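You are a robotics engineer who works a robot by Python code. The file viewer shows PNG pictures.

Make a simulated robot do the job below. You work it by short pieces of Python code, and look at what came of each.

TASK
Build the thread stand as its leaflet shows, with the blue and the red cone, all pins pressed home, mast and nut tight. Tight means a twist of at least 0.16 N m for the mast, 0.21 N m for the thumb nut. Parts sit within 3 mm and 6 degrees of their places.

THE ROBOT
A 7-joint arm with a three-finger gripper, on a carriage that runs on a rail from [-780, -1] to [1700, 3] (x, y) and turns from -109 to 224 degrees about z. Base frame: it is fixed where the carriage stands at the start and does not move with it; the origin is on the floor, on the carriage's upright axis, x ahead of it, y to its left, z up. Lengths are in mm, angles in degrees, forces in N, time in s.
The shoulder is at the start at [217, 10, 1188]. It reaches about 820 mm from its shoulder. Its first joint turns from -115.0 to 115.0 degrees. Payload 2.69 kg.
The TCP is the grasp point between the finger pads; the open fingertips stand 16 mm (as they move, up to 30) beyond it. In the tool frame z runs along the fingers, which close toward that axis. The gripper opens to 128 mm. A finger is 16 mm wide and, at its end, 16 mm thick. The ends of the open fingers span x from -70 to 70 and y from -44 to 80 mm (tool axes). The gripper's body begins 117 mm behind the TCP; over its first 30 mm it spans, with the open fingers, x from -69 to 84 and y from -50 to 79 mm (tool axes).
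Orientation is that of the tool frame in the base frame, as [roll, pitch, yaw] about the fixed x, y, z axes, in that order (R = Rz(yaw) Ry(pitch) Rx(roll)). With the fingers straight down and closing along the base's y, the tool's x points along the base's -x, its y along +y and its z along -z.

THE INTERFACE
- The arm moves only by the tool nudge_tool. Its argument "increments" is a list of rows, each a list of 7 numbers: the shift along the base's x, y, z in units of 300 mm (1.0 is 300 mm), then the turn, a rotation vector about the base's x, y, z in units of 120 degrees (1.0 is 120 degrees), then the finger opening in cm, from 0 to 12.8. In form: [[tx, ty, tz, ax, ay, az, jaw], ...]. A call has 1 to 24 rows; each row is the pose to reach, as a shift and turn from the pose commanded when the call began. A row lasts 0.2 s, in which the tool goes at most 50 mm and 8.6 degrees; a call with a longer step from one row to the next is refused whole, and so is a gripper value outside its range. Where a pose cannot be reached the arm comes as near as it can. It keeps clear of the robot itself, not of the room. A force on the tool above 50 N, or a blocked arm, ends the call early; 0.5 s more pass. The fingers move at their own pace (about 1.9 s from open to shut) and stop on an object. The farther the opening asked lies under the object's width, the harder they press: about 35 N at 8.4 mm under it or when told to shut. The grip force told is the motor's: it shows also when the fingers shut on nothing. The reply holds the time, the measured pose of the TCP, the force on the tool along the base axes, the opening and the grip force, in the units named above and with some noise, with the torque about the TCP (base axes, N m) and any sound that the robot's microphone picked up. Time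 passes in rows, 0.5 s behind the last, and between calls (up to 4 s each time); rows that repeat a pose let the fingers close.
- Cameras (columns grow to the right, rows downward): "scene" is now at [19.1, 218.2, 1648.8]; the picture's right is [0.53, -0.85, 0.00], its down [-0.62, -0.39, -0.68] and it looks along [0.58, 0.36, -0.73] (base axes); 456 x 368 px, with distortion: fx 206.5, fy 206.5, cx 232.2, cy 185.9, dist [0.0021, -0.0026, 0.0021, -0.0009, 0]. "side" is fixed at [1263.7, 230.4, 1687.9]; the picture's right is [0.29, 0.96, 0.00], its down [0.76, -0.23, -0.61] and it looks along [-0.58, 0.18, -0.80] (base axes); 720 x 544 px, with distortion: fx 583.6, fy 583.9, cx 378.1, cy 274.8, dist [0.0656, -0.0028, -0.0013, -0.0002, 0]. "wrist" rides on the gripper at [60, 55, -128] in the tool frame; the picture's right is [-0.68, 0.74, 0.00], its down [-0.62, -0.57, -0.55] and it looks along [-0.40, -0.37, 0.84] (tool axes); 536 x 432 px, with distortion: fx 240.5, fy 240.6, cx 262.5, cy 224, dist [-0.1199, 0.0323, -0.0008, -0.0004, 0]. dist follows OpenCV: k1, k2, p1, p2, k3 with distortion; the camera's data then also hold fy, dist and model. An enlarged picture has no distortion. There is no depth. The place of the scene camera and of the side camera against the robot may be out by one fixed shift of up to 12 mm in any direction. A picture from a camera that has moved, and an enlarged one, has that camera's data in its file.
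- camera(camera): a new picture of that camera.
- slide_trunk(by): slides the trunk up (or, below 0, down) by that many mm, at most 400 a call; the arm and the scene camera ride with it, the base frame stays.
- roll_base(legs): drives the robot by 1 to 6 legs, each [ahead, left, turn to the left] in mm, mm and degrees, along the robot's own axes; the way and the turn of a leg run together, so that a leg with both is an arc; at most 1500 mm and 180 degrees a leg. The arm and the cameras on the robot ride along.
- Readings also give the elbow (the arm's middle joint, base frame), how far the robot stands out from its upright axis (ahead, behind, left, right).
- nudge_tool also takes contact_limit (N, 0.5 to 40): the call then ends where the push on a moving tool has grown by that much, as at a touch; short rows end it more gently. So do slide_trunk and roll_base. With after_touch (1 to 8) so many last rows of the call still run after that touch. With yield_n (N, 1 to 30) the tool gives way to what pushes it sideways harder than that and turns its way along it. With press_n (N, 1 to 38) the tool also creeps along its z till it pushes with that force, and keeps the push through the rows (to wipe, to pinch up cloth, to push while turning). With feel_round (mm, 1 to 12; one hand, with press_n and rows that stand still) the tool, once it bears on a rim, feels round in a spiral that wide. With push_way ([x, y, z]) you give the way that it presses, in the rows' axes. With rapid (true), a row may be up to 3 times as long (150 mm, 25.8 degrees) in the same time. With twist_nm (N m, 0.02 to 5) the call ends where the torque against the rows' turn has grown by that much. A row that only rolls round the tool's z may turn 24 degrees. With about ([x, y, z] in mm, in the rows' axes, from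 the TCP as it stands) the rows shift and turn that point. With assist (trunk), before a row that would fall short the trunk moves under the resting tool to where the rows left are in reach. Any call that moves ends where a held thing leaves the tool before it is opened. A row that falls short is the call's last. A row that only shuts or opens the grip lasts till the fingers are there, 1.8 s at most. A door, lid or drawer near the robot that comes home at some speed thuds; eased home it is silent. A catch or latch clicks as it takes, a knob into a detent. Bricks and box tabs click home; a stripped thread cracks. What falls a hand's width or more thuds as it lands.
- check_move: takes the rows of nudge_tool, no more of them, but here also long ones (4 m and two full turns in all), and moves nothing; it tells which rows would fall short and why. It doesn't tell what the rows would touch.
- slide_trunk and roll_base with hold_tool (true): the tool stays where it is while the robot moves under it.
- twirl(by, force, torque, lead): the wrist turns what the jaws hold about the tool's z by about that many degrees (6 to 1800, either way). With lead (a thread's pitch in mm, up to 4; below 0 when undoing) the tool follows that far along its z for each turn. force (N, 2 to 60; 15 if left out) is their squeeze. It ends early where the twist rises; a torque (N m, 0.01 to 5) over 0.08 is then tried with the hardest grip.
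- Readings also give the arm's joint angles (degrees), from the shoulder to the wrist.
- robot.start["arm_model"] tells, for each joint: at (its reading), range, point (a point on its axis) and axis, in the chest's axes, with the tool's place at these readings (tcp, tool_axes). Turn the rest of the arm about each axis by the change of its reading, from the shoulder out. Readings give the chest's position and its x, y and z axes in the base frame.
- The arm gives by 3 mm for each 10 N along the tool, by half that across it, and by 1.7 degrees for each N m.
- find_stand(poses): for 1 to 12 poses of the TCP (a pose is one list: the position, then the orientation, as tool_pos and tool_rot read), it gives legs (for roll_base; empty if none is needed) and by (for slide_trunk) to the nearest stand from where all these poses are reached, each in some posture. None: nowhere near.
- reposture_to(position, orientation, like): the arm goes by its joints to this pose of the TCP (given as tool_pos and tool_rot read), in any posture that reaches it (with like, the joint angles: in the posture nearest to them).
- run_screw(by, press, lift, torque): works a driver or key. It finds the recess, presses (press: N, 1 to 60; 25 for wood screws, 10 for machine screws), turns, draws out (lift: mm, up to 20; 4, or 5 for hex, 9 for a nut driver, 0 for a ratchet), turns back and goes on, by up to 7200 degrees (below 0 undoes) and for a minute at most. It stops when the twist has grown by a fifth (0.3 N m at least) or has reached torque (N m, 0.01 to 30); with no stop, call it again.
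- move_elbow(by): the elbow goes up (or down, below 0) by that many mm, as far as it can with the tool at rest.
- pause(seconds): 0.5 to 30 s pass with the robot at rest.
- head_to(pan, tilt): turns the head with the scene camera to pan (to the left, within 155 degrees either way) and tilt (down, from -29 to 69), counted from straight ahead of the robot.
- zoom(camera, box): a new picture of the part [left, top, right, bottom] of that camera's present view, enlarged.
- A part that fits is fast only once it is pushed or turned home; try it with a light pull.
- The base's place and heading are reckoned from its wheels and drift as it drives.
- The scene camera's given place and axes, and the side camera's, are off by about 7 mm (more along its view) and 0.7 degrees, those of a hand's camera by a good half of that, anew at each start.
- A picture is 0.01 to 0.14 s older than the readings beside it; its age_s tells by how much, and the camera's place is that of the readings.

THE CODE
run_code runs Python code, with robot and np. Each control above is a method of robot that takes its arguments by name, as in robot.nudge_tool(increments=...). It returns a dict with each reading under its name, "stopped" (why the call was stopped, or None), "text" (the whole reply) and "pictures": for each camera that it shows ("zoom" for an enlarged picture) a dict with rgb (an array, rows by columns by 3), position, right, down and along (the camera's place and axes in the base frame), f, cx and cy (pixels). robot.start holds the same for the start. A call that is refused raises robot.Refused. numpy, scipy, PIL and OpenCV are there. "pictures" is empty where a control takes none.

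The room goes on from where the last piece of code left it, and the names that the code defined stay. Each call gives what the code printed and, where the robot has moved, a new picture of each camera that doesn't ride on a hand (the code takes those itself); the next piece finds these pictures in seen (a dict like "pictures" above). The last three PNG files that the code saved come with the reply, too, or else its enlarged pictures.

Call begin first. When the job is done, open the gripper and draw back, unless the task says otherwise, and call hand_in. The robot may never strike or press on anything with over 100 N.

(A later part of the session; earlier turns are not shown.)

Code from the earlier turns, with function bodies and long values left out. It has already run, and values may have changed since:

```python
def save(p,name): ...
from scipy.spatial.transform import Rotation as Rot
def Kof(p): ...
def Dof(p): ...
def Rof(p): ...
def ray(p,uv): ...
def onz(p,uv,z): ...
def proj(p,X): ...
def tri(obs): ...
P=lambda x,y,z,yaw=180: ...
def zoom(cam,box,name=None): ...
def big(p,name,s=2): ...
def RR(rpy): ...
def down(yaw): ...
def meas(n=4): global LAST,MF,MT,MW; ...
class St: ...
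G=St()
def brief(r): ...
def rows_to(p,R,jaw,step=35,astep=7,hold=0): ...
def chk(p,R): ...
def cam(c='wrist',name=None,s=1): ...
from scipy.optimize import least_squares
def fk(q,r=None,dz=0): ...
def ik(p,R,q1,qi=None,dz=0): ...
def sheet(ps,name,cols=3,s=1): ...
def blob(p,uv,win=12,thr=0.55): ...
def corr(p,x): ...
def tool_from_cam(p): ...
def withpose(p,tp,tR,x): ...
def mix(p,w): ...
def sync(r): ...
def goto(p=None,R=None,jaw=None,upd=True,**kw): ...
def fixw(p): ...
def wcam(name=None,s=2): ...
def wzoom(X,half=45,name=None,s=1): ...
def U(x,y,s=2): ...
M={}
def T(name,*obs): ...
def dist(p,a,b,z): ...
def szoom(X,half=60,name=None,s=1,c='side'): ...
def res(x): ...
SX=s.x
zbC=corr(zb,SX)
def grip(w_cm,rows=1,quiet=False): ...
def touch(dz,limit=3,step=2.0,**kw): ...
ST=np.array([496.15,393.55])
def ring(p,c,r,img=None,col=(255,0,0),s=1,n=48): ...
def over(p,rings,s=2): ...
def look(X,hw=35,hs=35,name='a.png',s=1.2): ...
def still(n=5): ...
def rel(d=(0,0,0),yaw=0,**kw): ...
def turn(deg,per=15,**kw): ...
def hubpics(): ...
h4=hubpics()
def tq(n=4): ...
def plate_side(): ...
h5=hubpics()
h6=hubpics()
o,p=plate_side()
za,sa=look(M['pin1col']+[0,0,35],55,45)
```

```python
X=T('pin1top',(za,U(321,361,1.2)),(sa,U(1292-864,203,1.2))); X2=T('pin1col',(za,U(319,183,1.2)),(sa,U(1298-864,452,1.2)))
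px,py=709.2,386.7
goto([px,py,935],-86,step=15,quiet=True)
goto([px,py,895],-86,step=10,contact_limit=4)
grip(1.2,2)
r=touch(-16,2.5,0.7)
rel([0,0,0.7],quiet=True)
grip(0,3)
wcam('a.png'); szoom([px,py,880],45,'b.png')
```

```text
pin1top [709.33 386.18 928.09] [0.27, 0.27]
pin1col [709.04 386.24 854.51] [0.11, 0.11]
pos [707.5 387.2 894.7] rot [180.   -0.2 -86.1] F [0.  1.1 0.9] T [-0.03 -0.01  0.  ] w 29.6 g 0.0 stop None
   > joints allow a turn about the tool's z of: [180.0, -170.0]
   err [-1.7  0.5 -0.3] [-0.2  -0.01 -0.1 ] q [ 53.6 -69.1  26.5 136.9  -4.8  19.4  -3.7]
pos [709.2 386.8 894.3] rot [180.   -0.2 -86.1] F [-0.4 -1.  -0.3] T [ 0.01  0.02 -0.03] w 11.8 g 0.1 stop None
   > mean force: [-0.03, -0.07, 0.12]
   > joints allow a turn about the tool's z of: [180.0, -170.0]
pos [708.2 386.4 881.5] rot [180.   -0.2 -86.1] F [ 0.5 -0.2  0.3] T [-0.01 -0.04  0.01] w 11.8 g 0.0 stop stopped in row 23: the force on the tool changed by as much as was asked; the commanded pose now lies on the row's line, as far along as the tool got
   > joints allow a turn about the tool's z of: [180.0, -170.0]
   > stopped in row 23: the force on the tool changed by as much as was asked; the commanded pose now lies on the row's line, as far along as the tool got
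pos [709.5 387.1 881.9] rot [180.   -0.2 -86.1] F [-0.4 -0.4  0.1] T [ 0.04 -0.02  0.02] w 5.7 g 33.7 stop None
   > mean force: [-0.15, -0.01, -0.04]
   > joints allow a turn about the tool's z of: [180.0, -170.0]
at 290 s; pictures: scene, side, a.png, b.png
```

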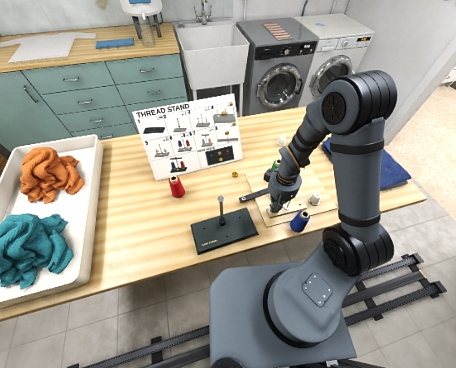

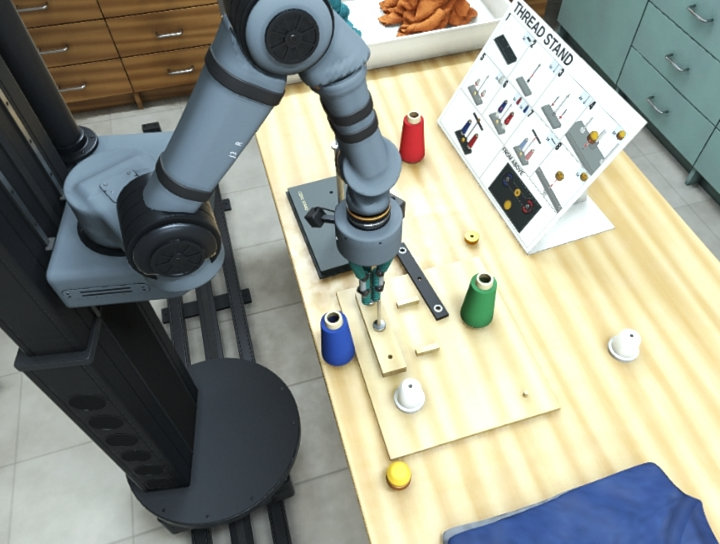

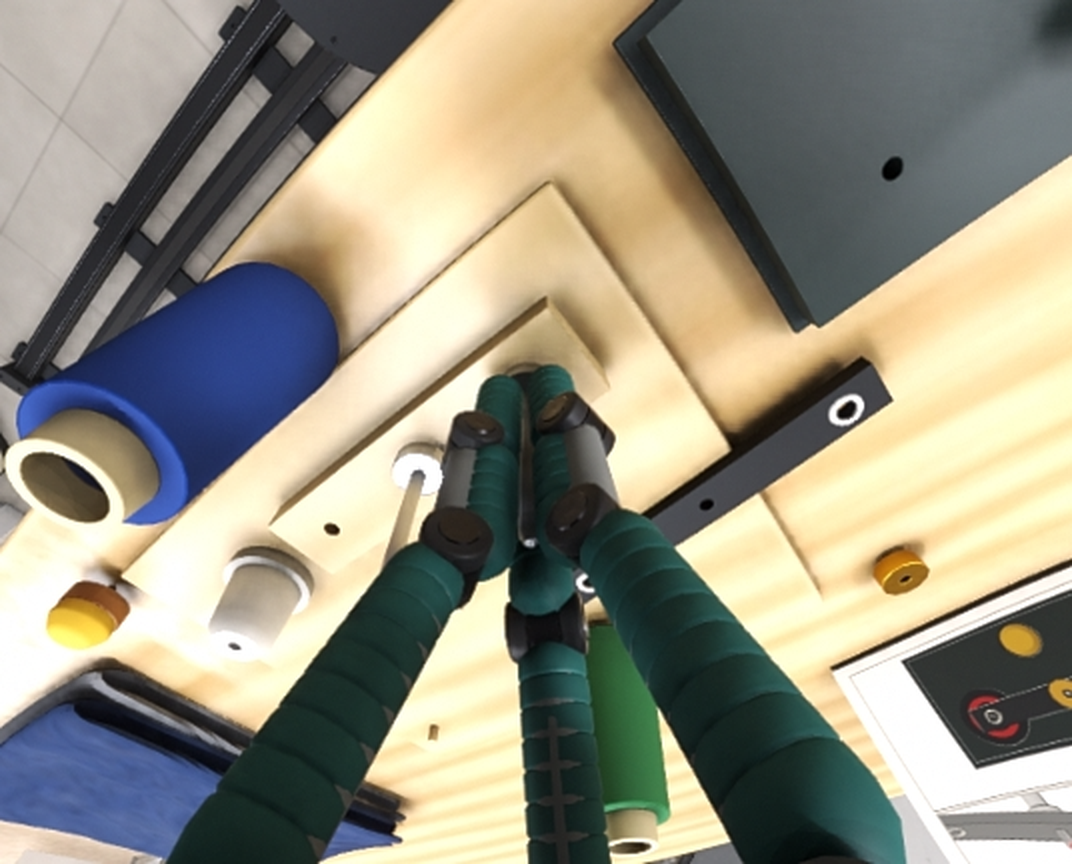

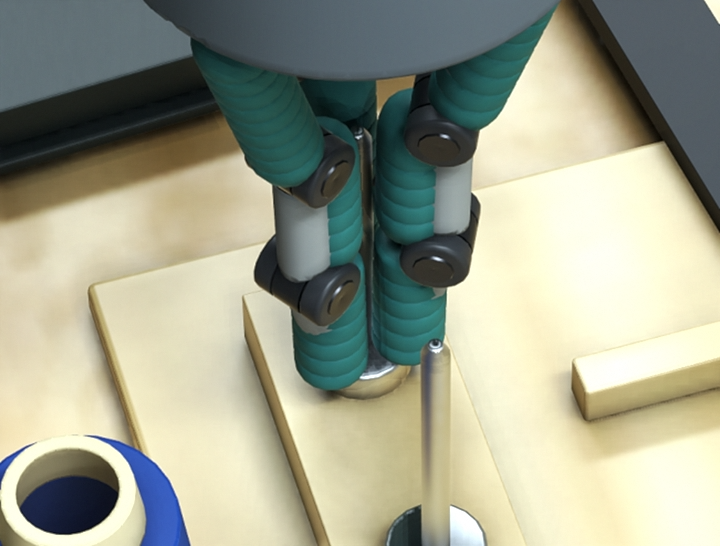

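```python
for d in (3,5,8,14):
    r=rel([0,0,d],step=1.5,contact_limit=12)
    if r['stopped']: break
wcam('a.png'); sa=szoom([px,py,885],35,'b.png')
```

```text
pos [708.4 387.7 883.8] rot [180.   -0.2 -86.1] F [-0.1  0.4 -0.6] T [0.03 0.01 0.02] w 5.7 g 33.4 stop None
   > joints allow a turn about the tool's z of: [180.0, -170.0]
   err [-0.61  0.94 -1.4 ] [-0.18 -0.01 -0.09] q [ 53.8 -69.3  28.7 137.1  -4.1  16.6  -3. ]
pos [709.4 386.2 889.2] rot [180.   -0.2 -86.1] F [-0.1  0.1 -0.6] T [ 0.04 -0.01  0.  ] w 5.7 g 33.7 stop None
   > joints allow a turn about the tool's z of: [180.0, -170.0]
   err [ 0.39 -0.56 -1.  ] [-0.18 -0.01 -0.09] q [ 53.6 -69.1  27.7 137.1  -4.4  17.8  -3.3]
pos [708.7 387.2 896. ] rot [180.   -0.2 -86.1] F [-0.4  0.1 -0.6] T [-0.01  0.01 -0.03] w 5.7 g 34.0 stop None
   > joints allow a turn about the tool's z of: [180.0, -170.0]
   err [-0.31  0.44 -2.2 ] [-0.18 -0.01 -0.09] q [ 53.3 -68.7  26.  137.   -4.9  19.9  -3.9]
pos [709.6 386.7 910.9] rot [180.   -0.2 -86.1] F [-0.2 -0.3  0. ] T [ 0.03 -0.01  0.  ] w 5.7 g 33.6 stop None
   > joints allow a turn about the tool's z of: [180.0, -160.0]
   err [ 0.59 -0.06 -1.3 ] [-0.18 -0.01 -0.09] q [ 52.9 -68.1  22.9 136.9  -5.9  23.6  -5.1]
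at 296 s; pictures: scene, side, a.png, b.png
```

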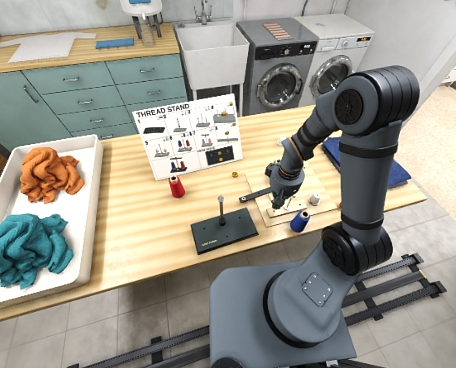

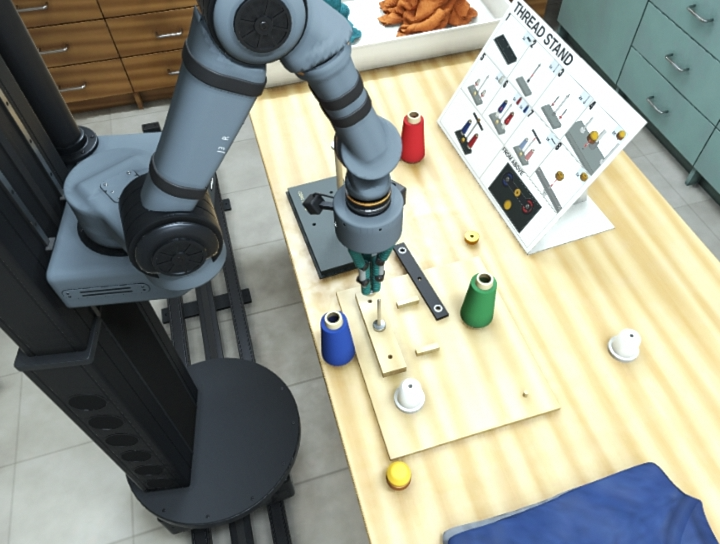

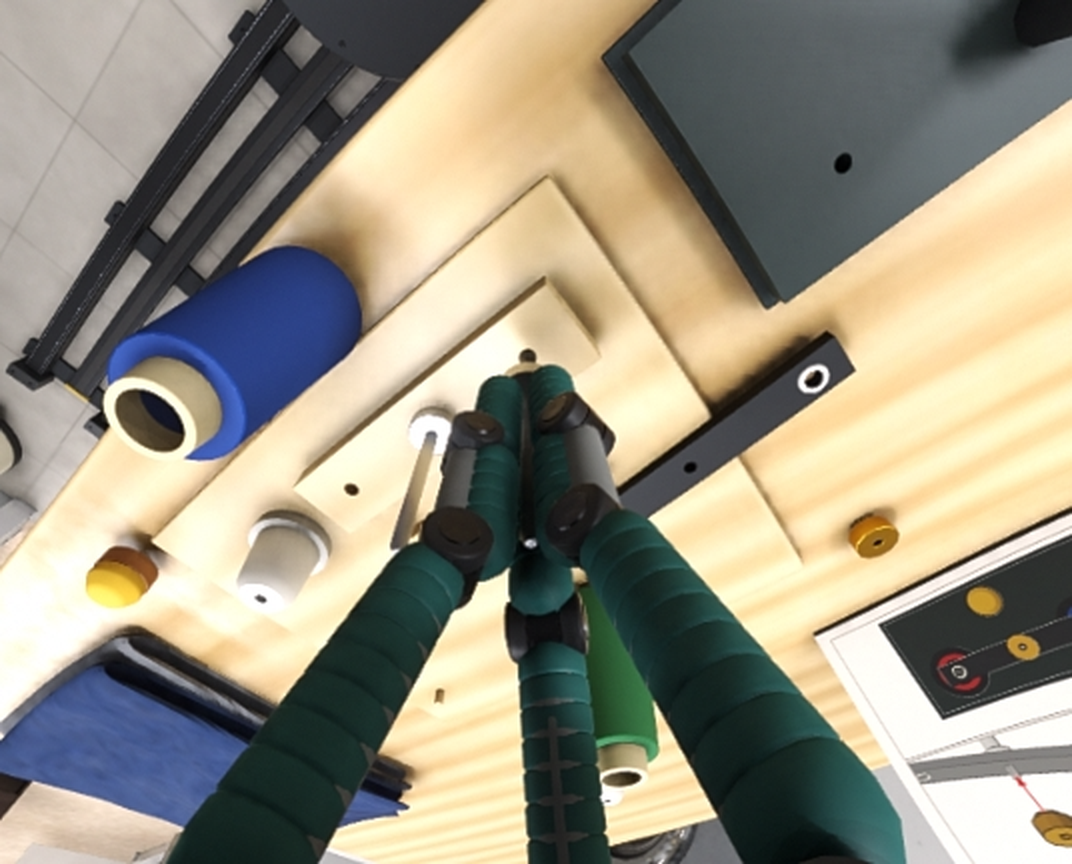

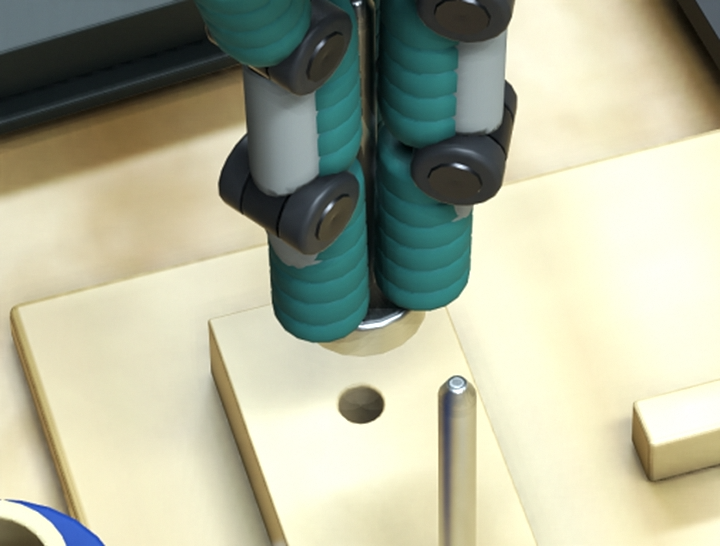

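```python
goto([px,py,1000],-86,quiet=True)
goto([640,430,1115],-86,quiet=True)
A2=M['A'][:2]; B2=M['B'][:2]; C2=M['C'][:2]
goto([*A2,1115],-86.4,quiet=True)
sa=szoom([*A2,1080],30)
goto([*A2,1000],-86.4,quiet=True,step=20)
goto([*A2,940],-86.4,step=15,contact_limit=5)
sb=szoom([*A2,1000],100); wcam('b.png'); sheet([sa,sb],'a.png',2,1.1)
```

```text
pos [425.1 388.5 939.4] rot [-179.9    0.1  -86.6] F [ 0.   0.7 -0.6] T [-0.02 -0.02  0.01] w 5.3 g 33.6 stop None
   > joints allow a turn about the tool's z of: [130.0, -210.0]
   err [ 0.32 -0.54 -0.6 ] [ 0.11 -0.09 -0.2 ] q [ 22.1 -84.4  25.9 119.5 -10.5  40.3  38.3]
at 306 s; pictures: scene, side, b.png, a.png
```

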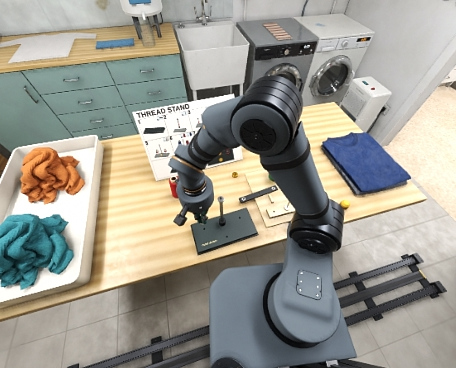

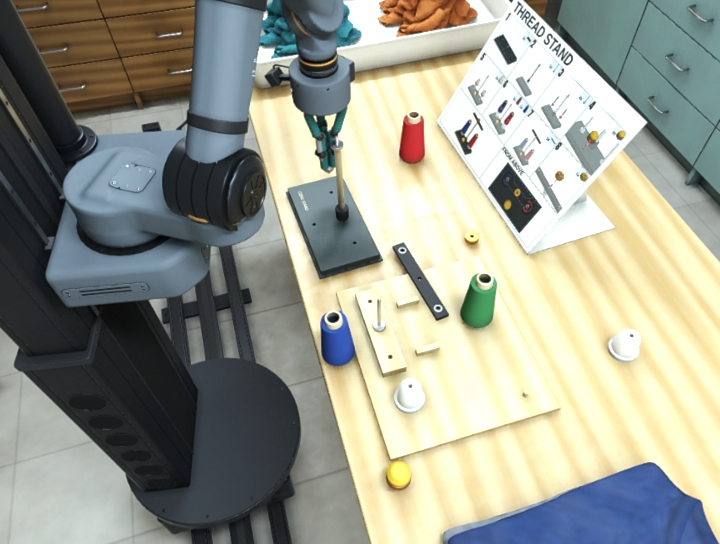

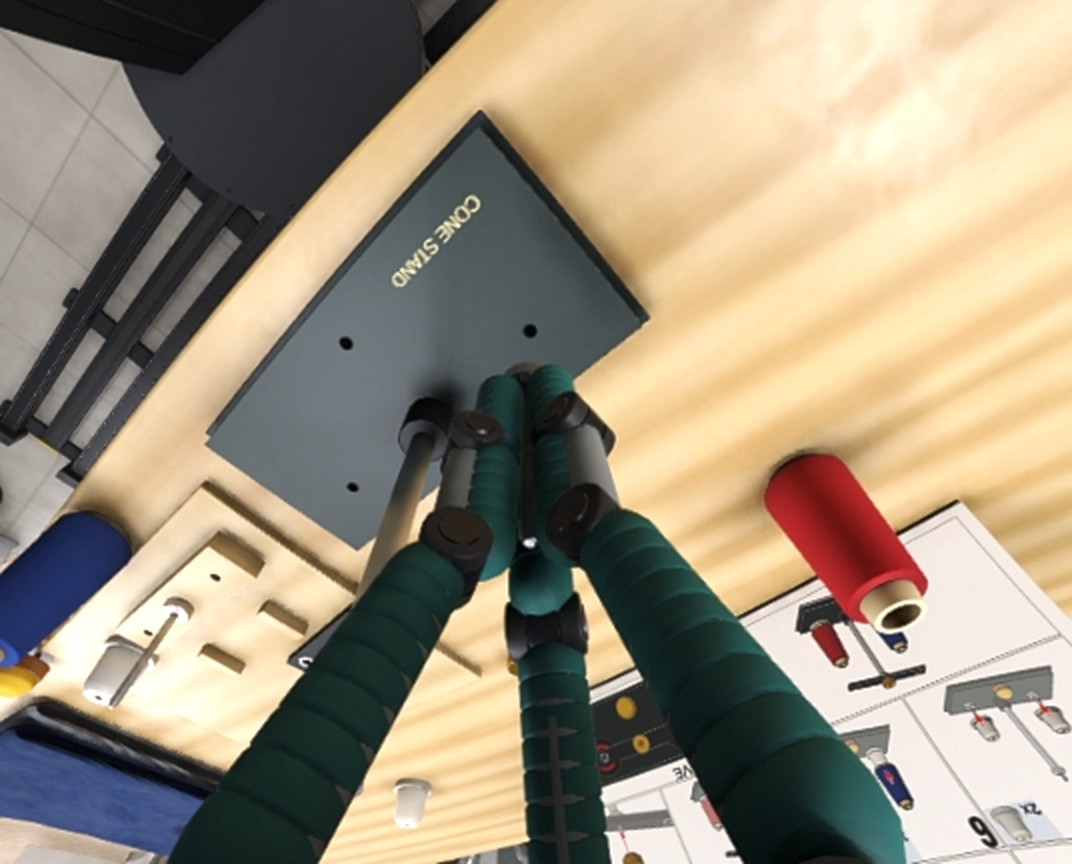

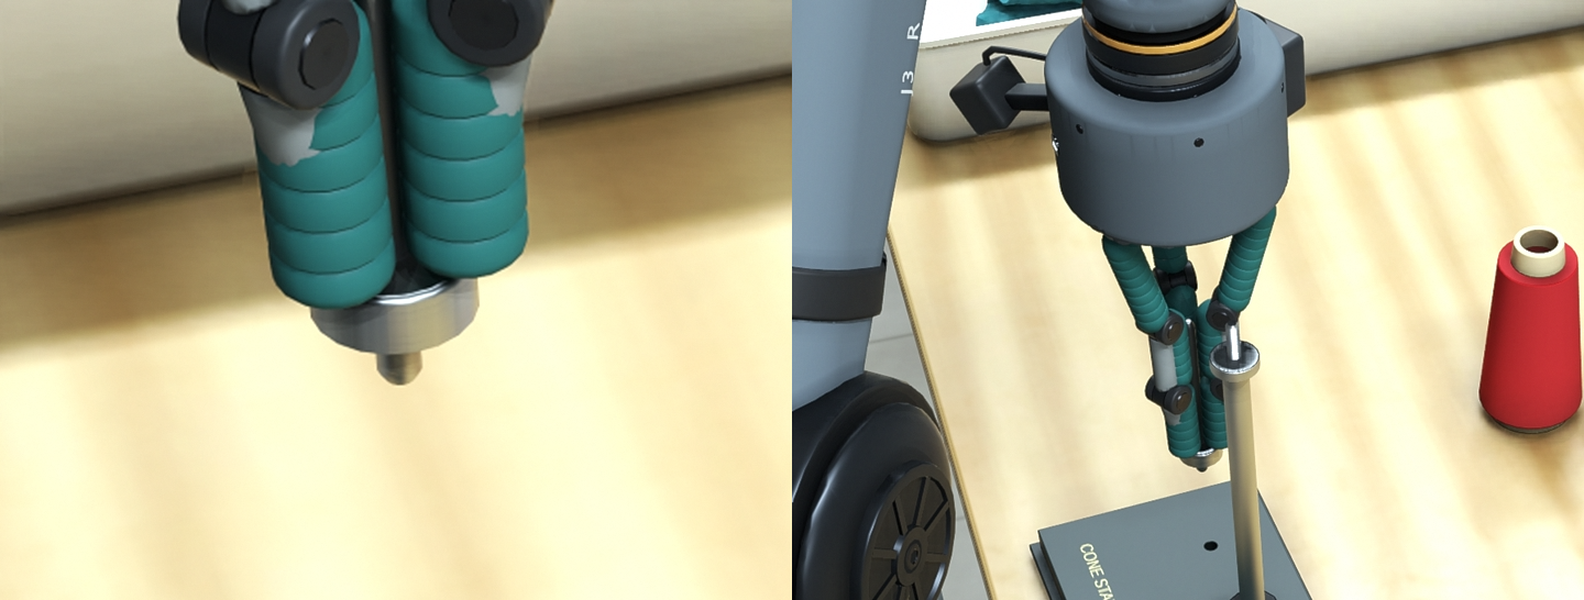

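```python
def plate_off(keys='ABC',n=1):
    # where the wrist camera sees the holes, against where they are known to be
    out=[]
    W=wcam()
    for k in keys:
        uv=proj(W,M[k])[0]
        if not(15<uv[0]<520 and 15<uv[1]<417): continue
        z=wzoom(M[k],35); b=blob(z,proj(z,M[k])[0],70,0.5)
        if b is None: continue
        out.append((k,z,b[:2]))
    def res(x): 
        return np.r_[np.ravel([(proj(z,M[k]-x)[0]-uv)*np.linalg.norm(M[k]-z['position'])/z['f'] for k,z,uv in out]),x[2]*0.3]
    s=least_squares(res,np.zeros(3)); tp=W['tp']+s.x
    print('holes',[o[0] for o in out],'true tool minus assumed',s.x,'res',s.fun,'tool at',tp,'cmd',G.p)
    return tp
goto([*A2,910],-86.4,step=10,contact_limit=5,quiet=True)
goto([*A2,897],-86.4,step=5,contact_limit=4)
tp=plate_off('BC')
za,sa=look([*A2,850],30,25)
```

```text
pos [424.6 388.7 896. ] rot [-179.9    0.1  -86.6] F [ 0.1 -0.5 -1.2] T [0.01 0.04 0.  ] w 5.3 g 33.7 stop None
   > joints allow a turn about the tool's z of: [130.0, -210.0]
   err [-0.18 -0.34 -1.  ] [ 0.11 -0.09 -0.2 ] q [ 23.3 -85.7  33.2 120.4  -7.9  30.6  40.9]
holes ['B', 'C'] true tool minus assumed [ 0.69 -1.94  0.28] res [-0.11  0.07  0.11 -0.06  0.09] tool at [425.38 386.91 897.15] cmd [424.76 389.   896.89]
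at 308 s; pictures: scene, side, a.png
```

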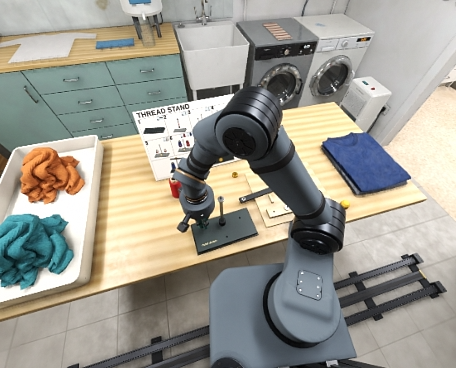

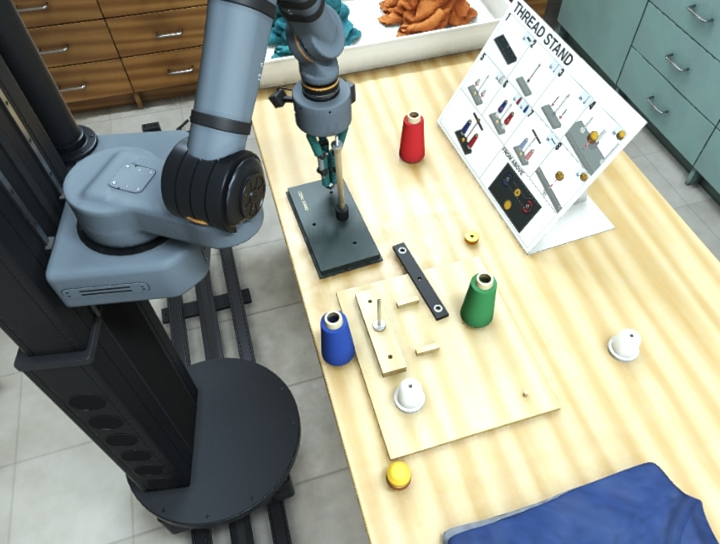

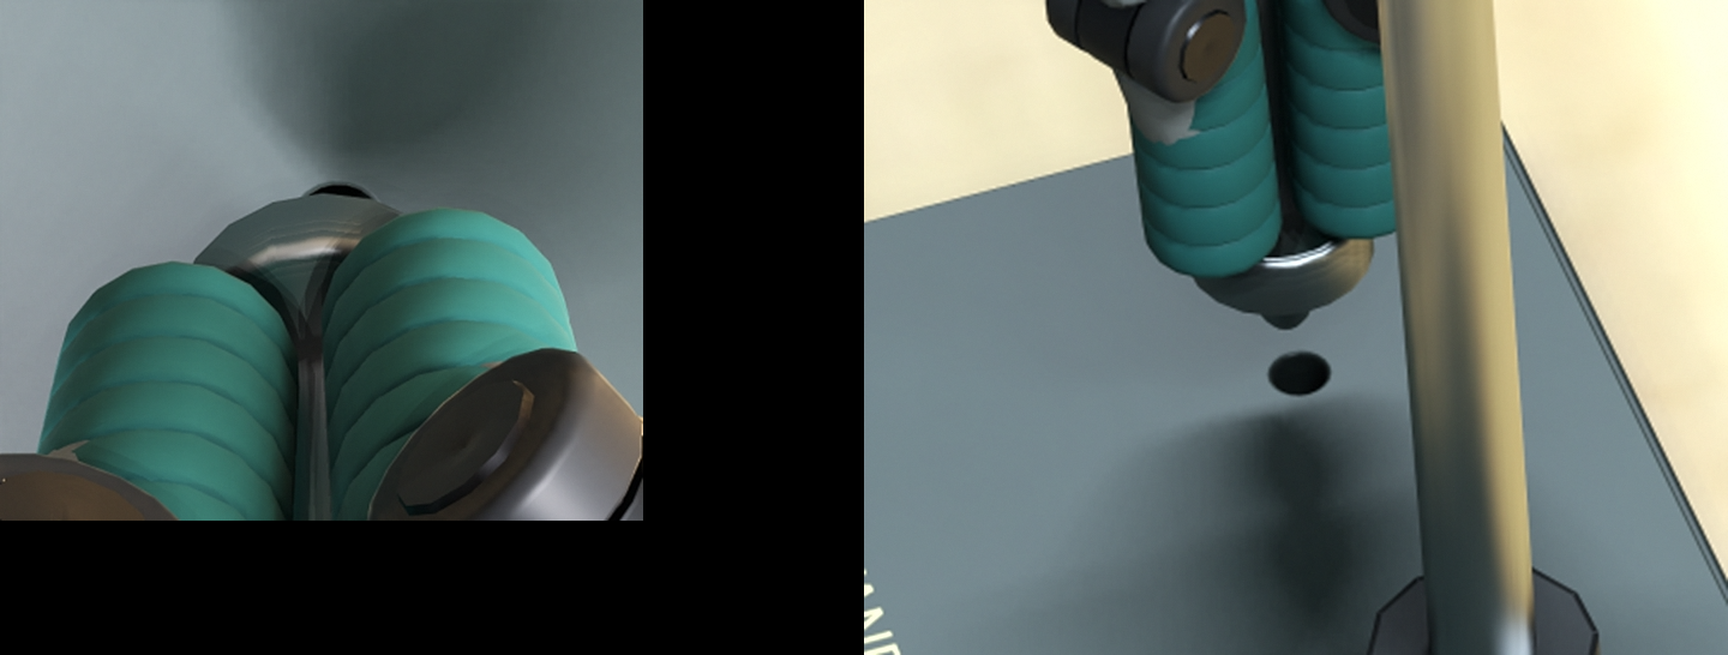

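```python
rel([-1.1,1.8,-2],quiet=True)
tp=plate_off('BC')
za,sa=look([*A2,850],30,25)
```

```text
holes ['B', 'C'] true tool minus assumed [ 0.34 -2.01  0.24] res [-0.1   0.06  0.1  -0.05  0.07] tool at [423.91 388.58 895.19] cmd [423.66 390.8  894.89]
at 309 s; pictures: scene, side, a.png
```

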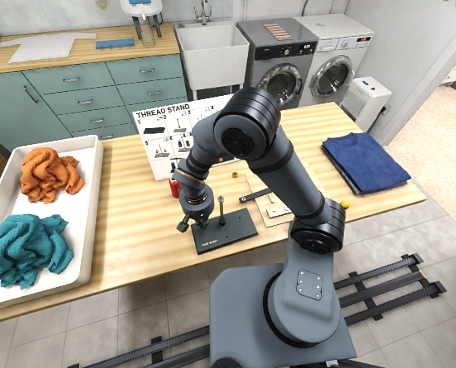

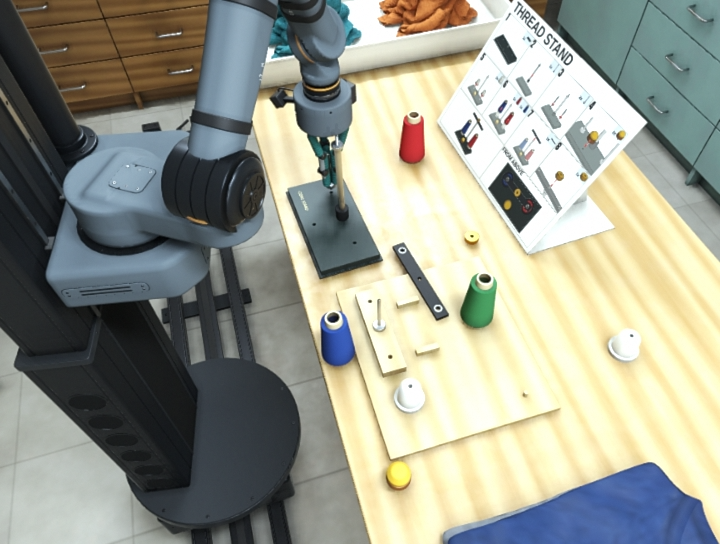

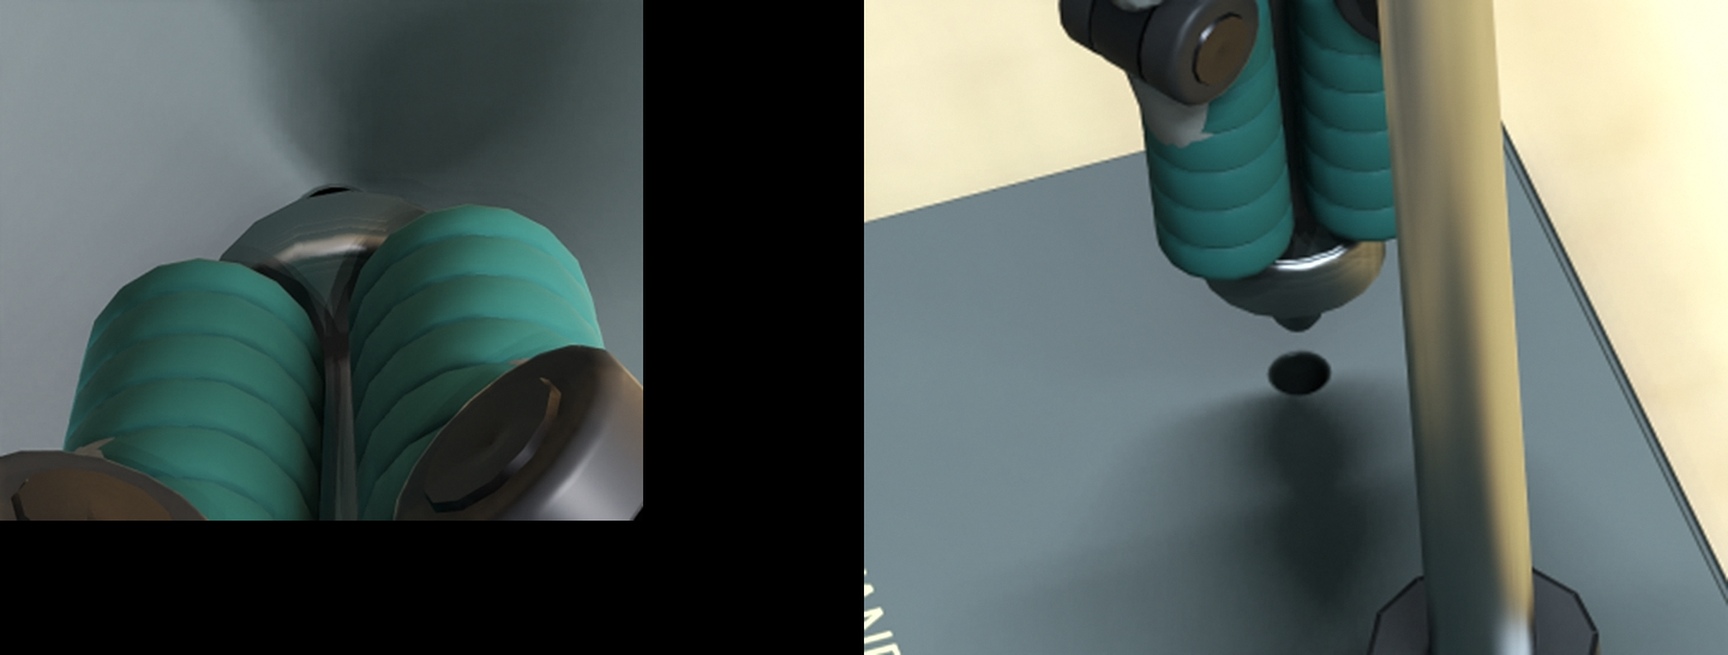

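```python
r=touch(-22,4,1.0); still()
za,sa=look([*A2,850],30,25)
```

```text
pos [423.8 389.7 875.8] rot [-179.9    0.1  -86.6] F [ 0.1 -0.7 -1.5] T [-0.04 -0.03  0.03] w 5.3 g 33.0 stop stopped in row 20: the force on the tool changed by as much as was asked; the commanded pose now lies on the row's line, as far along as the tool got
   > joints allow a turn about the tool's z of: [130.0, -210.0]
   > heard: snap
   > stopped in row 20: the force on the tool changed by as much as was asked; the commanded pose now lies on the row's line, as far along as the tool got
pos [423.8 389.7 875.8] rot [-179.9    0.1  -86.5] F [-0.6  0.  -0.9] T [-0.01  0.01  0.05] w 5.3 g 33.5 stop None
   > mean force: [-0.26, -1.15, -1.64]
   > joints allow a turn about the tool's z of: [130.0, -210.0]
at 315 s; pictures: scene, side, a.png
```

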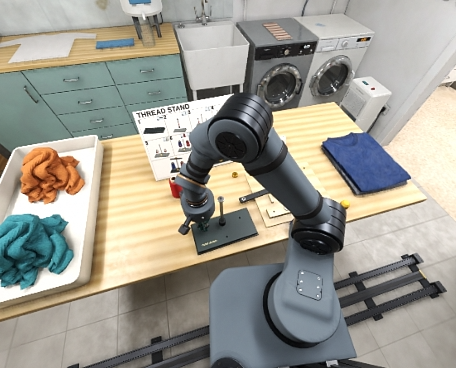

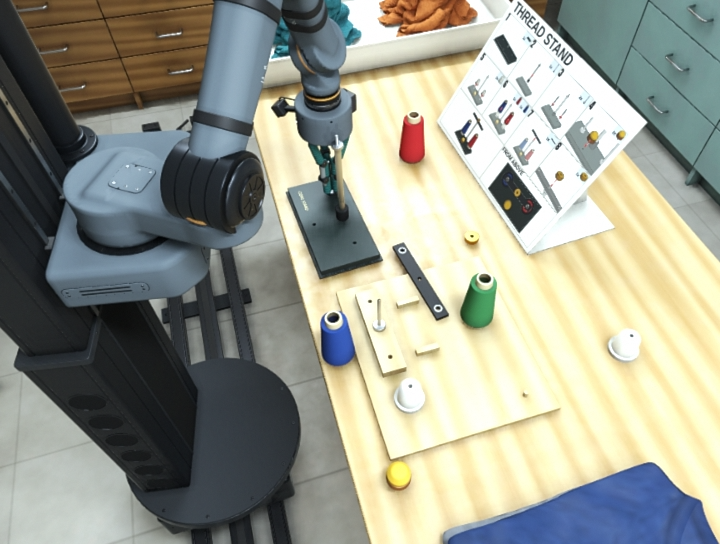

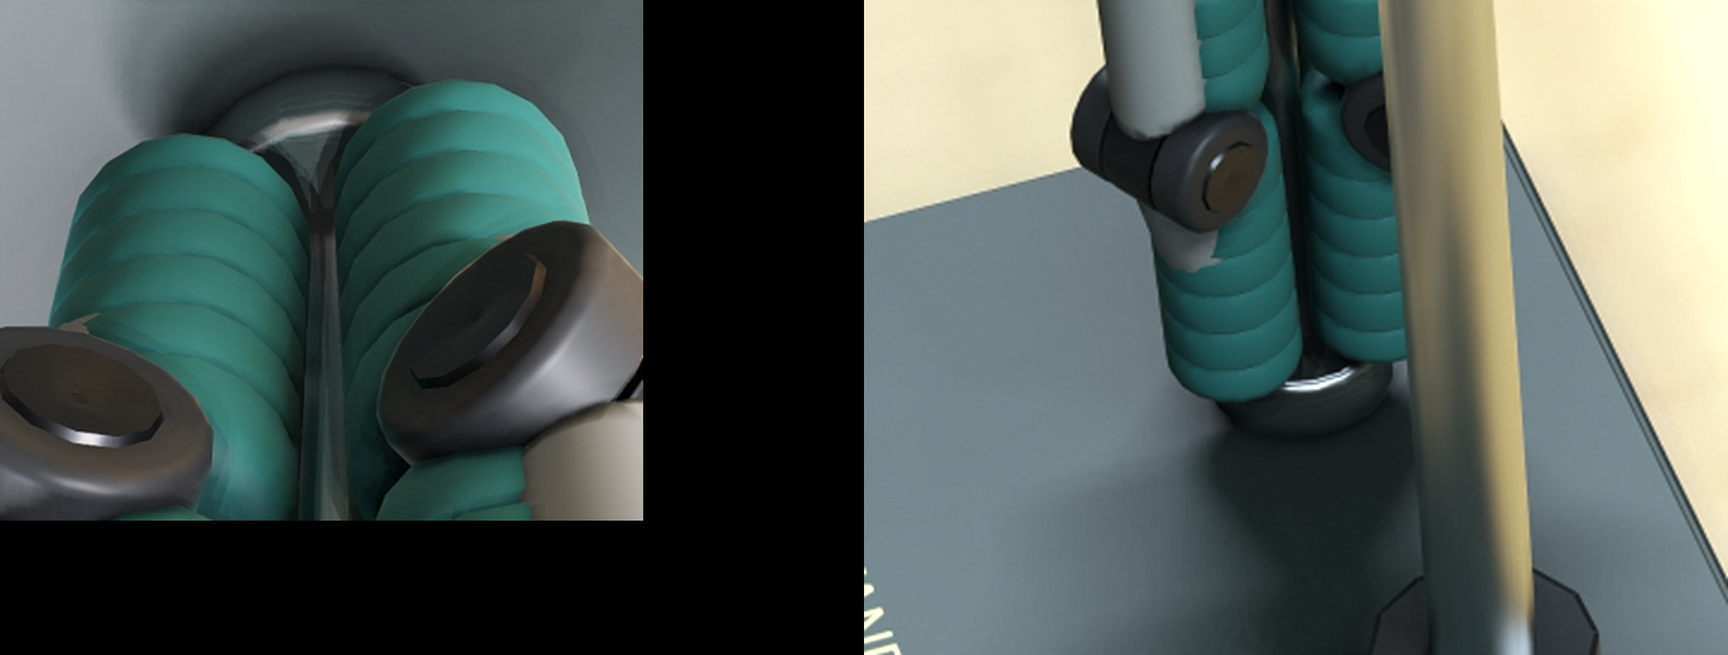

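```python
def press_test(F=20,pull=1.5):
    z0=G.p[2]
    for i in range(12):
        r=rel([0,0,-1.2],quiet=True,hold=3,step=0.6)
        print('  down',round(G.p[2]-z0,1),r['tool_pos'][2],r.get('mean force',r['ft_force']),[l for l in r['text'].split('\n') if 'heard' in l])
        if r['stopped'] or r['ft_force'][2]>F: break
    rel([0,0,z0-G.p[2]],quiet=True,step=1.5); r=still(3)
    if pull:
        r=rel([0,0,pull],quiet=True,hold=3,step=0.5); print('  pull',r['tool_pos'][2],r.get('mean force',r['ft_force']),[l for l in r['text'].split('\n') if 'heard' in l])
        r=rel([0,0,-pull],quiet=True,hold=3,step=0.5); print('  back',r['tool_pos'][2],r.get('mean force',r['ft_force']))
rel([0,-0.3,-0.3],quiet=True)
press_test(20,1.2)
```

```text
down -1.2 875.7 [2.08, -0.23, 2.8] []
  down -2.4 875.7 [2.17, -0.61, 5.54] []
  down -3.6 875.7 [2.01, -2.35, 8.8] []
  down -4.8 875.7 [2.76, -0.52, 11.1] []
OFF [ 0.14 -0.9   6.2 ] [ 0.09 -0.08 -0.18]
pos [423.8 389.6 875.7] rot [-179.9    0.1  -86.6] F [ 2.9  0.  15.6] T [ 0.02 -0.06  0.02] w 5.3 g 34.0 stop None
   > mean force: [3.55, -0.49, 15.92]
   > joints allow a turn about the tool's z of: [130.0, -210.0]
  down 0.2 875.7 [3.55, -0.49, 15.92] []
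  down -1.0 875.6 [3.24, -0.68, 16.03] []
  down -2.2 875.6 [4.2, -0.49, 22.06] []
pos [423.7 389.6 875.6] rot [-179.9    0.   -86.6] F [ 2.9 -0.3 15.3] T [-0.03 -0.08  0.01] w 5.3 g 33.1 stop None
   > mean force: [3.24, -0.27, 15.7]
   > joints allow a turn about the tool's z of: [130.0, -210.0]
  pull 875.6 [3.18, -0.7, 13.12] []
  back 875.6 [3.34, 0.03, 16.12]
at 328 s; pictures: scene, side
```

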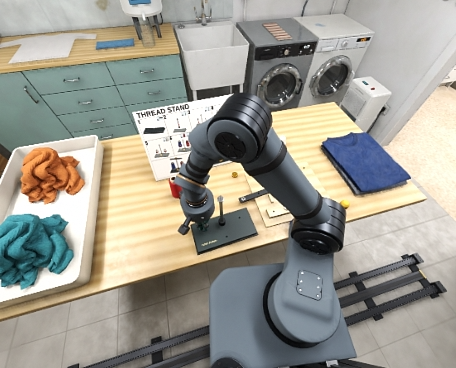

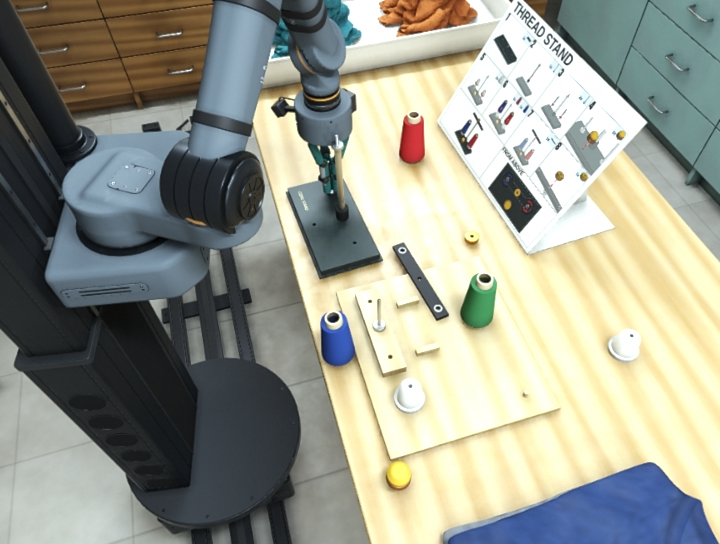

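```python
def raw(d,n=2,hold=3,yaw=0,show=True):
    d=np.array(d,float)
    rows=[[float(x) for x in list(d*(i+1)/n/300)+[0,0,yaw*(i+1)/n/120,G.jaw]] for i in range(n)]
    rows+=[rows[-1]]*hold
    r=robot.nudge_tool(increments=rows); G.last=r
    if r['stopped']: sync(r)
    else: G.p=G.p+d; G.R=Rot.from_rotvec([0,0,yaw],degrees=True)*G.R
    if show: print('  raw',d,'cmd z',round(G.p[2],1),'pos',r['tool_pos'],'F',r.get('mean force',r['ft_force']),'T',r['torque'],r['stopped'] or '',[l for l in r['text'].split('\n') if 'heard' in l])
    return r
def press_test(F=20,pull=1.3):
    tot=0
    for i in range(10):
        r=raw([0,0,-1.5]); tot+=1.5
        if r['stopped'] or r['mean force'][2]>F: break
    fz=r['mean force'][2]
    r=raw([0,0,min(tot,max(fz,0)*0.36)],n=5)
    if pull:
        r=raw([0,0,pull]); r=raw([0,0,-pull])
G.p[2]-=6.2
raw([0,0,5.8],n=5); raw([0,0,1.3]); raw([0,0,-1.3])
G.p=np.array([G.p[0],G.p[1],875.7])
grip(2.0,2)
goto([G.p[0],G.p[1],1000],-86.4,step=15,quiet=True)
goto([G.p[0],G.p[1],1100],-86.4,quiet=True)
szoom([*A2,880],45,'a.png')
```

```text
raw [0.  0.  5.8] cmd z 875.1 pos [423.7, 389.7, 875.7] F [2.04, -0.74, -0.8] T [0.0, -0.04, 0.06]  []
  raw [0.  0.  1.3] cmd z 876.4 pos [423.7, 389.7, 875.7] F [2.65, -1.01, -3.61] T [0.01, -0.03, 0.02]  []
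  raw [ 0.   0.  -1.3] cmd z 875.1 pos [423.7, 389.7, 875.7] F [3.17, -0.72, -0.23] T [0.02, -0.04, 0.03]  []
pos [423.2 388.9 876.7] rot [-179.8    0.   -86. ] F [-0.3  0.   0.7] T [0.02 0.03 0.  ] w 20.1 g 0.1 stop None
   > mean force: [0.71, -0.14, 0.55]
   > joints allow a turn about the tool's z of: [130.0, -210.0]
at 337 s; pictures: scene, side, a.png
```

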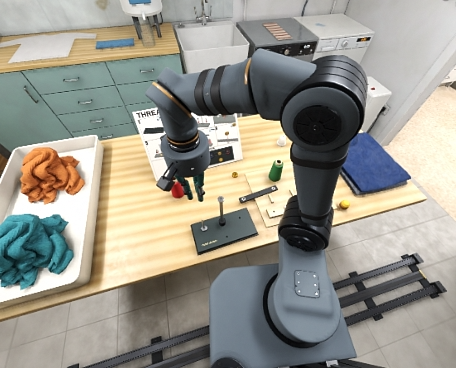

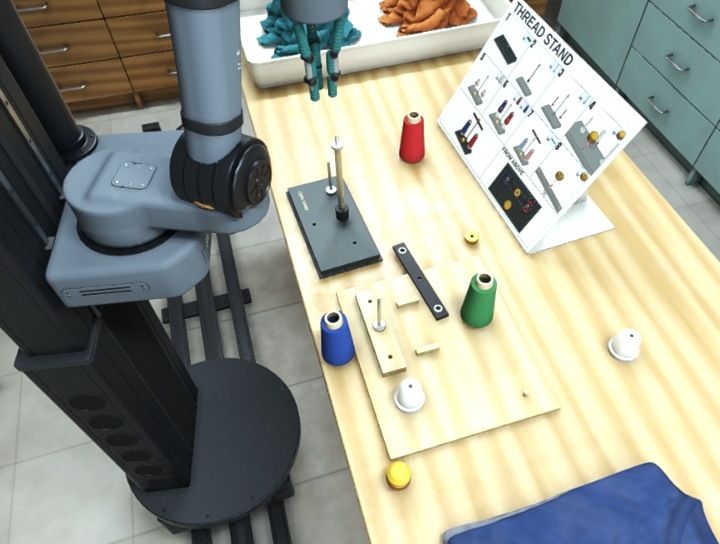

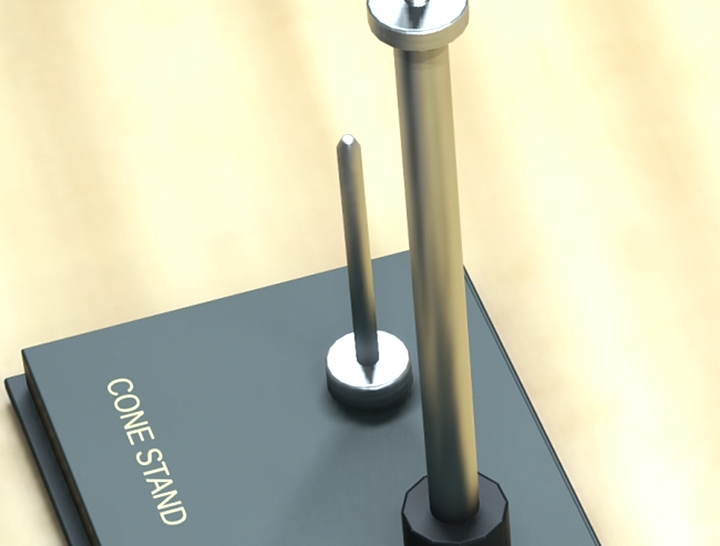

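```python
goto([600,430,1110],-70,quiet=True)
goto([763.2,386.8,1020],-50,quiet=True)
r=goto([763.2,386.8,968],-50,jaw=2.4)
za,sa=look(M['pin2col']+[0,0,35],55,45)
print(proj(za,[M['pin2top']-[0,0,2],M['pin2col']-[0,0,2]])*1.2,proj(sa,[M['pin2top']-[0,0,2],M['pin2col']-[0,0,2]])*1.2+[864,0])
```

```text
pos [762.8 386.8 966.9] rot [179.8  -0.1 -49.9] F [ 0.4 -0.4 -1.1] T [ 0.02  0.01 -0.03] w 23.9 g 0.0 stop None
   > joints allow a turn about the tool's z of: [240.0, -110.0]
   err [-0.4  0.  -1.1] [-0.21  0.09  0.1 ] q [ 56.1 -60.1  14.2 131.  -10.4  40.8 -57. ]
[[324.17 366.75]
 [318.98 187.83]] [[1295.97  205.7 ]
 [1296.63  446.86]]
at 341 s; pictures: scene, side, a.png
```

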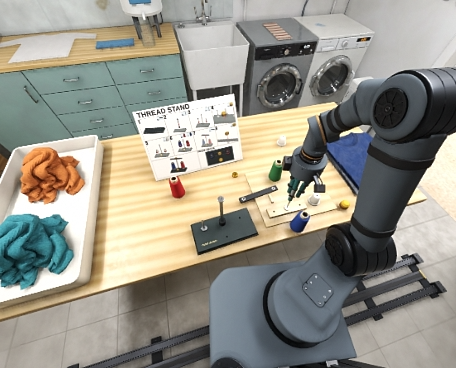

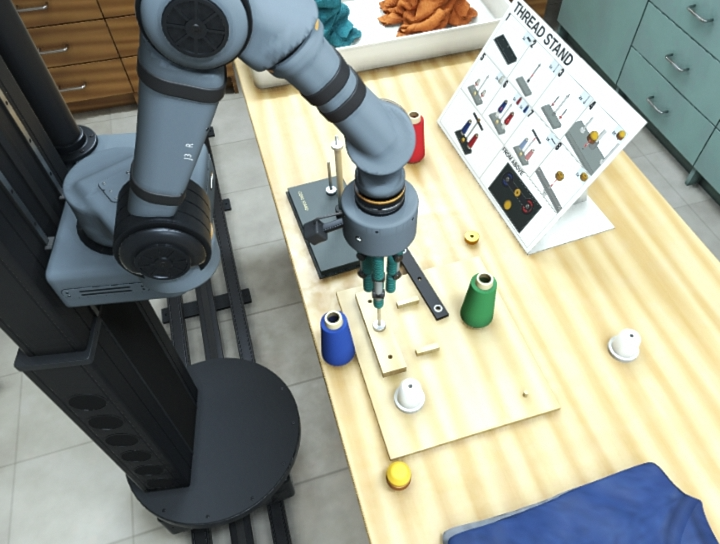

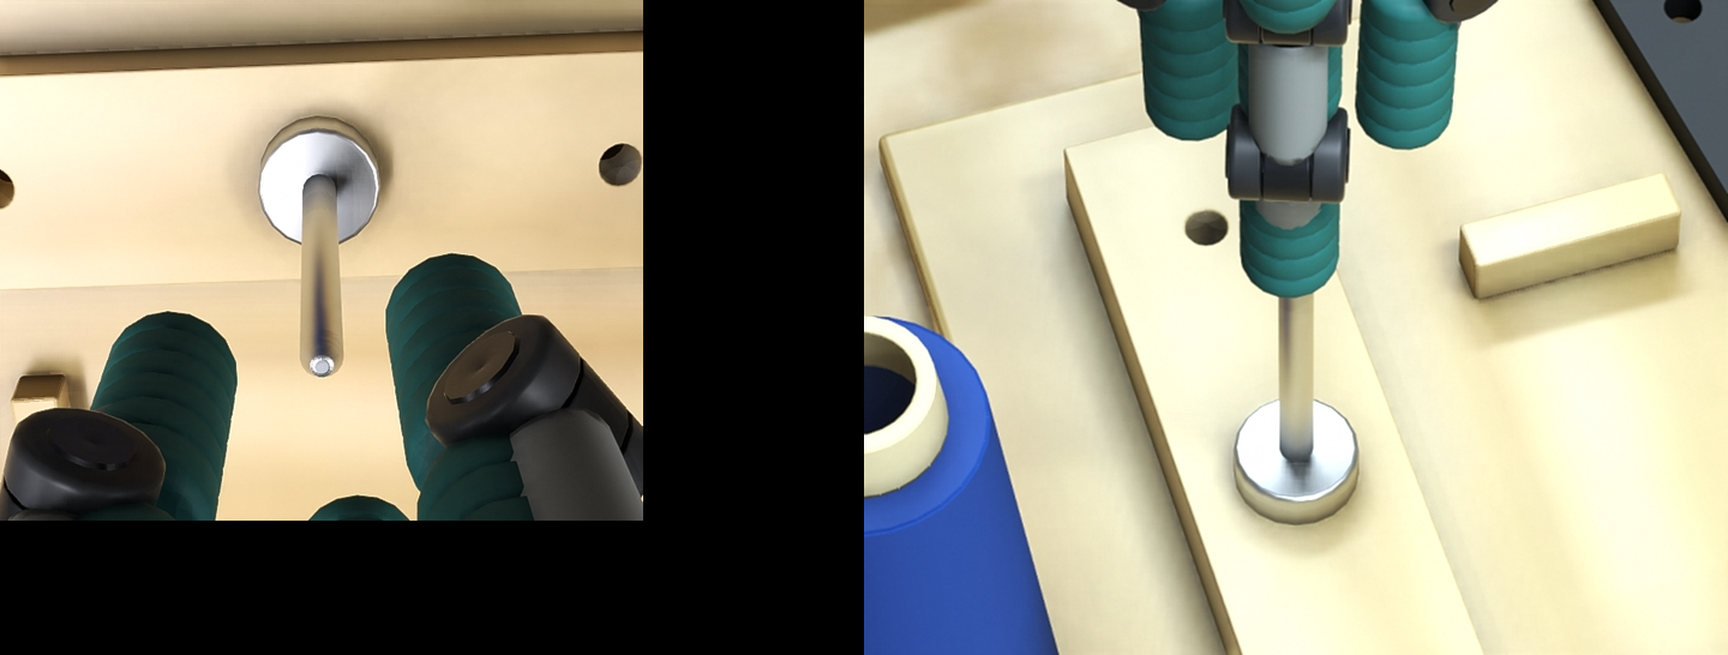

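```python
px,py=763.3,386.7
goto([px,py,935],-50,step=15,quiet=True,contact_limit=4)
goto([px,py,895],-50,step=10,contact_limit=4,quiet=True)
grip(1.2,2,quiet=True)
r=touch(-16,2.5,0.7)
rel([0,0,0.7],quiet=True)
grip(0,3)
r=rel([0,0,25],step=2,contact_limit=12)
assert not r['stopped']
goto([px,py,1010],-50,quiet=True)
goto([680,420,1060],20,quiet=True)
goto([640,405,1060],75,quiet=True)
goto([*B2,1060],75,step=15)
goto([*B2,945],75,step=15,contact_limit=5)
szoom([*B2,1000],100,'a.png',1.3); wcam('b.png')
```

```text
pos [763.6 386.9 881.4] rot [179.8  -0.1 -49.9] F [-0.6  0.1  0. ] T [-0.01  0.03  0.06] w 12.0 g 0.0 stop stopped in row 22: the force on the tool changed by as much as was asked; the commanded pose now lies on the row's line, as far along as the tool got
   > joints allow a turn about the tool's z of: [230.0, -120.0]
   > stopped in row 22: the force on the tool changed by as much as was asked; the commanded pose now lies on the row's line, as far along as the tool got
pos [763.6 386.9 881.2] rot [179.8  -0.1 -49.9] F [ 0.   0.7 -0.1] T [-0.01 -0.04  0.  ] w 5.8 g 33.4 stop None
   > mean force: [0.21, 0.19, -0.09]
   > joints allow a turn about the tool's z of: [230.0, -120.0]
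pos [763.5 386.1 906.8] rot [179.8   0.  -49.9] F [ 0.2  0.7 -0.3] T [-0.01 -0.01 -0.01] w 4.5 g 33.2 stop None
   > joints allow a turn about the tool's z of: [230.0, -120.0]
   err [ 0.14 -0.5  -0.3 ] [-0.1   0.14  0.09] q [ 58.7 -63.5  25.6 133.3  -6.   24.5 -52.1]
pos [ 568.3  397.4 1060. ] rot [-179.9    0.1   74.9] F [0.5 0.2 0.2] T [-0.02 -0.01 -0.02] w 4.5 g 33.7 stop None
   > joints allow a turn about the tool's z of: [320.0, -20.0]
   err [ 0.83 -0.56  0.  ] [-0.07  0.12 -0.1 ] q [  37.2  -78.4    3.6  118.   -18.7   68.6 -152.8]
pos [568.2 396.7 944.1] rot [-179.9    0.1   74.9] F [ 0.1  0.  -0.3] T [-0.02  0.02  0.  ] w 4.5 g 34.3 stop None
   > joints allow a turn about the tool's z of: [320.0, -30.0]
   err [ 0.73 -1.26 -0.9 ] [-0.07  0.12 -0.1 ] q [  42.6  -84.2   20.1  127.9   -9.3   37.1 -143.1]
at 368 s; pictures: scene, side, a.png, b.png
```

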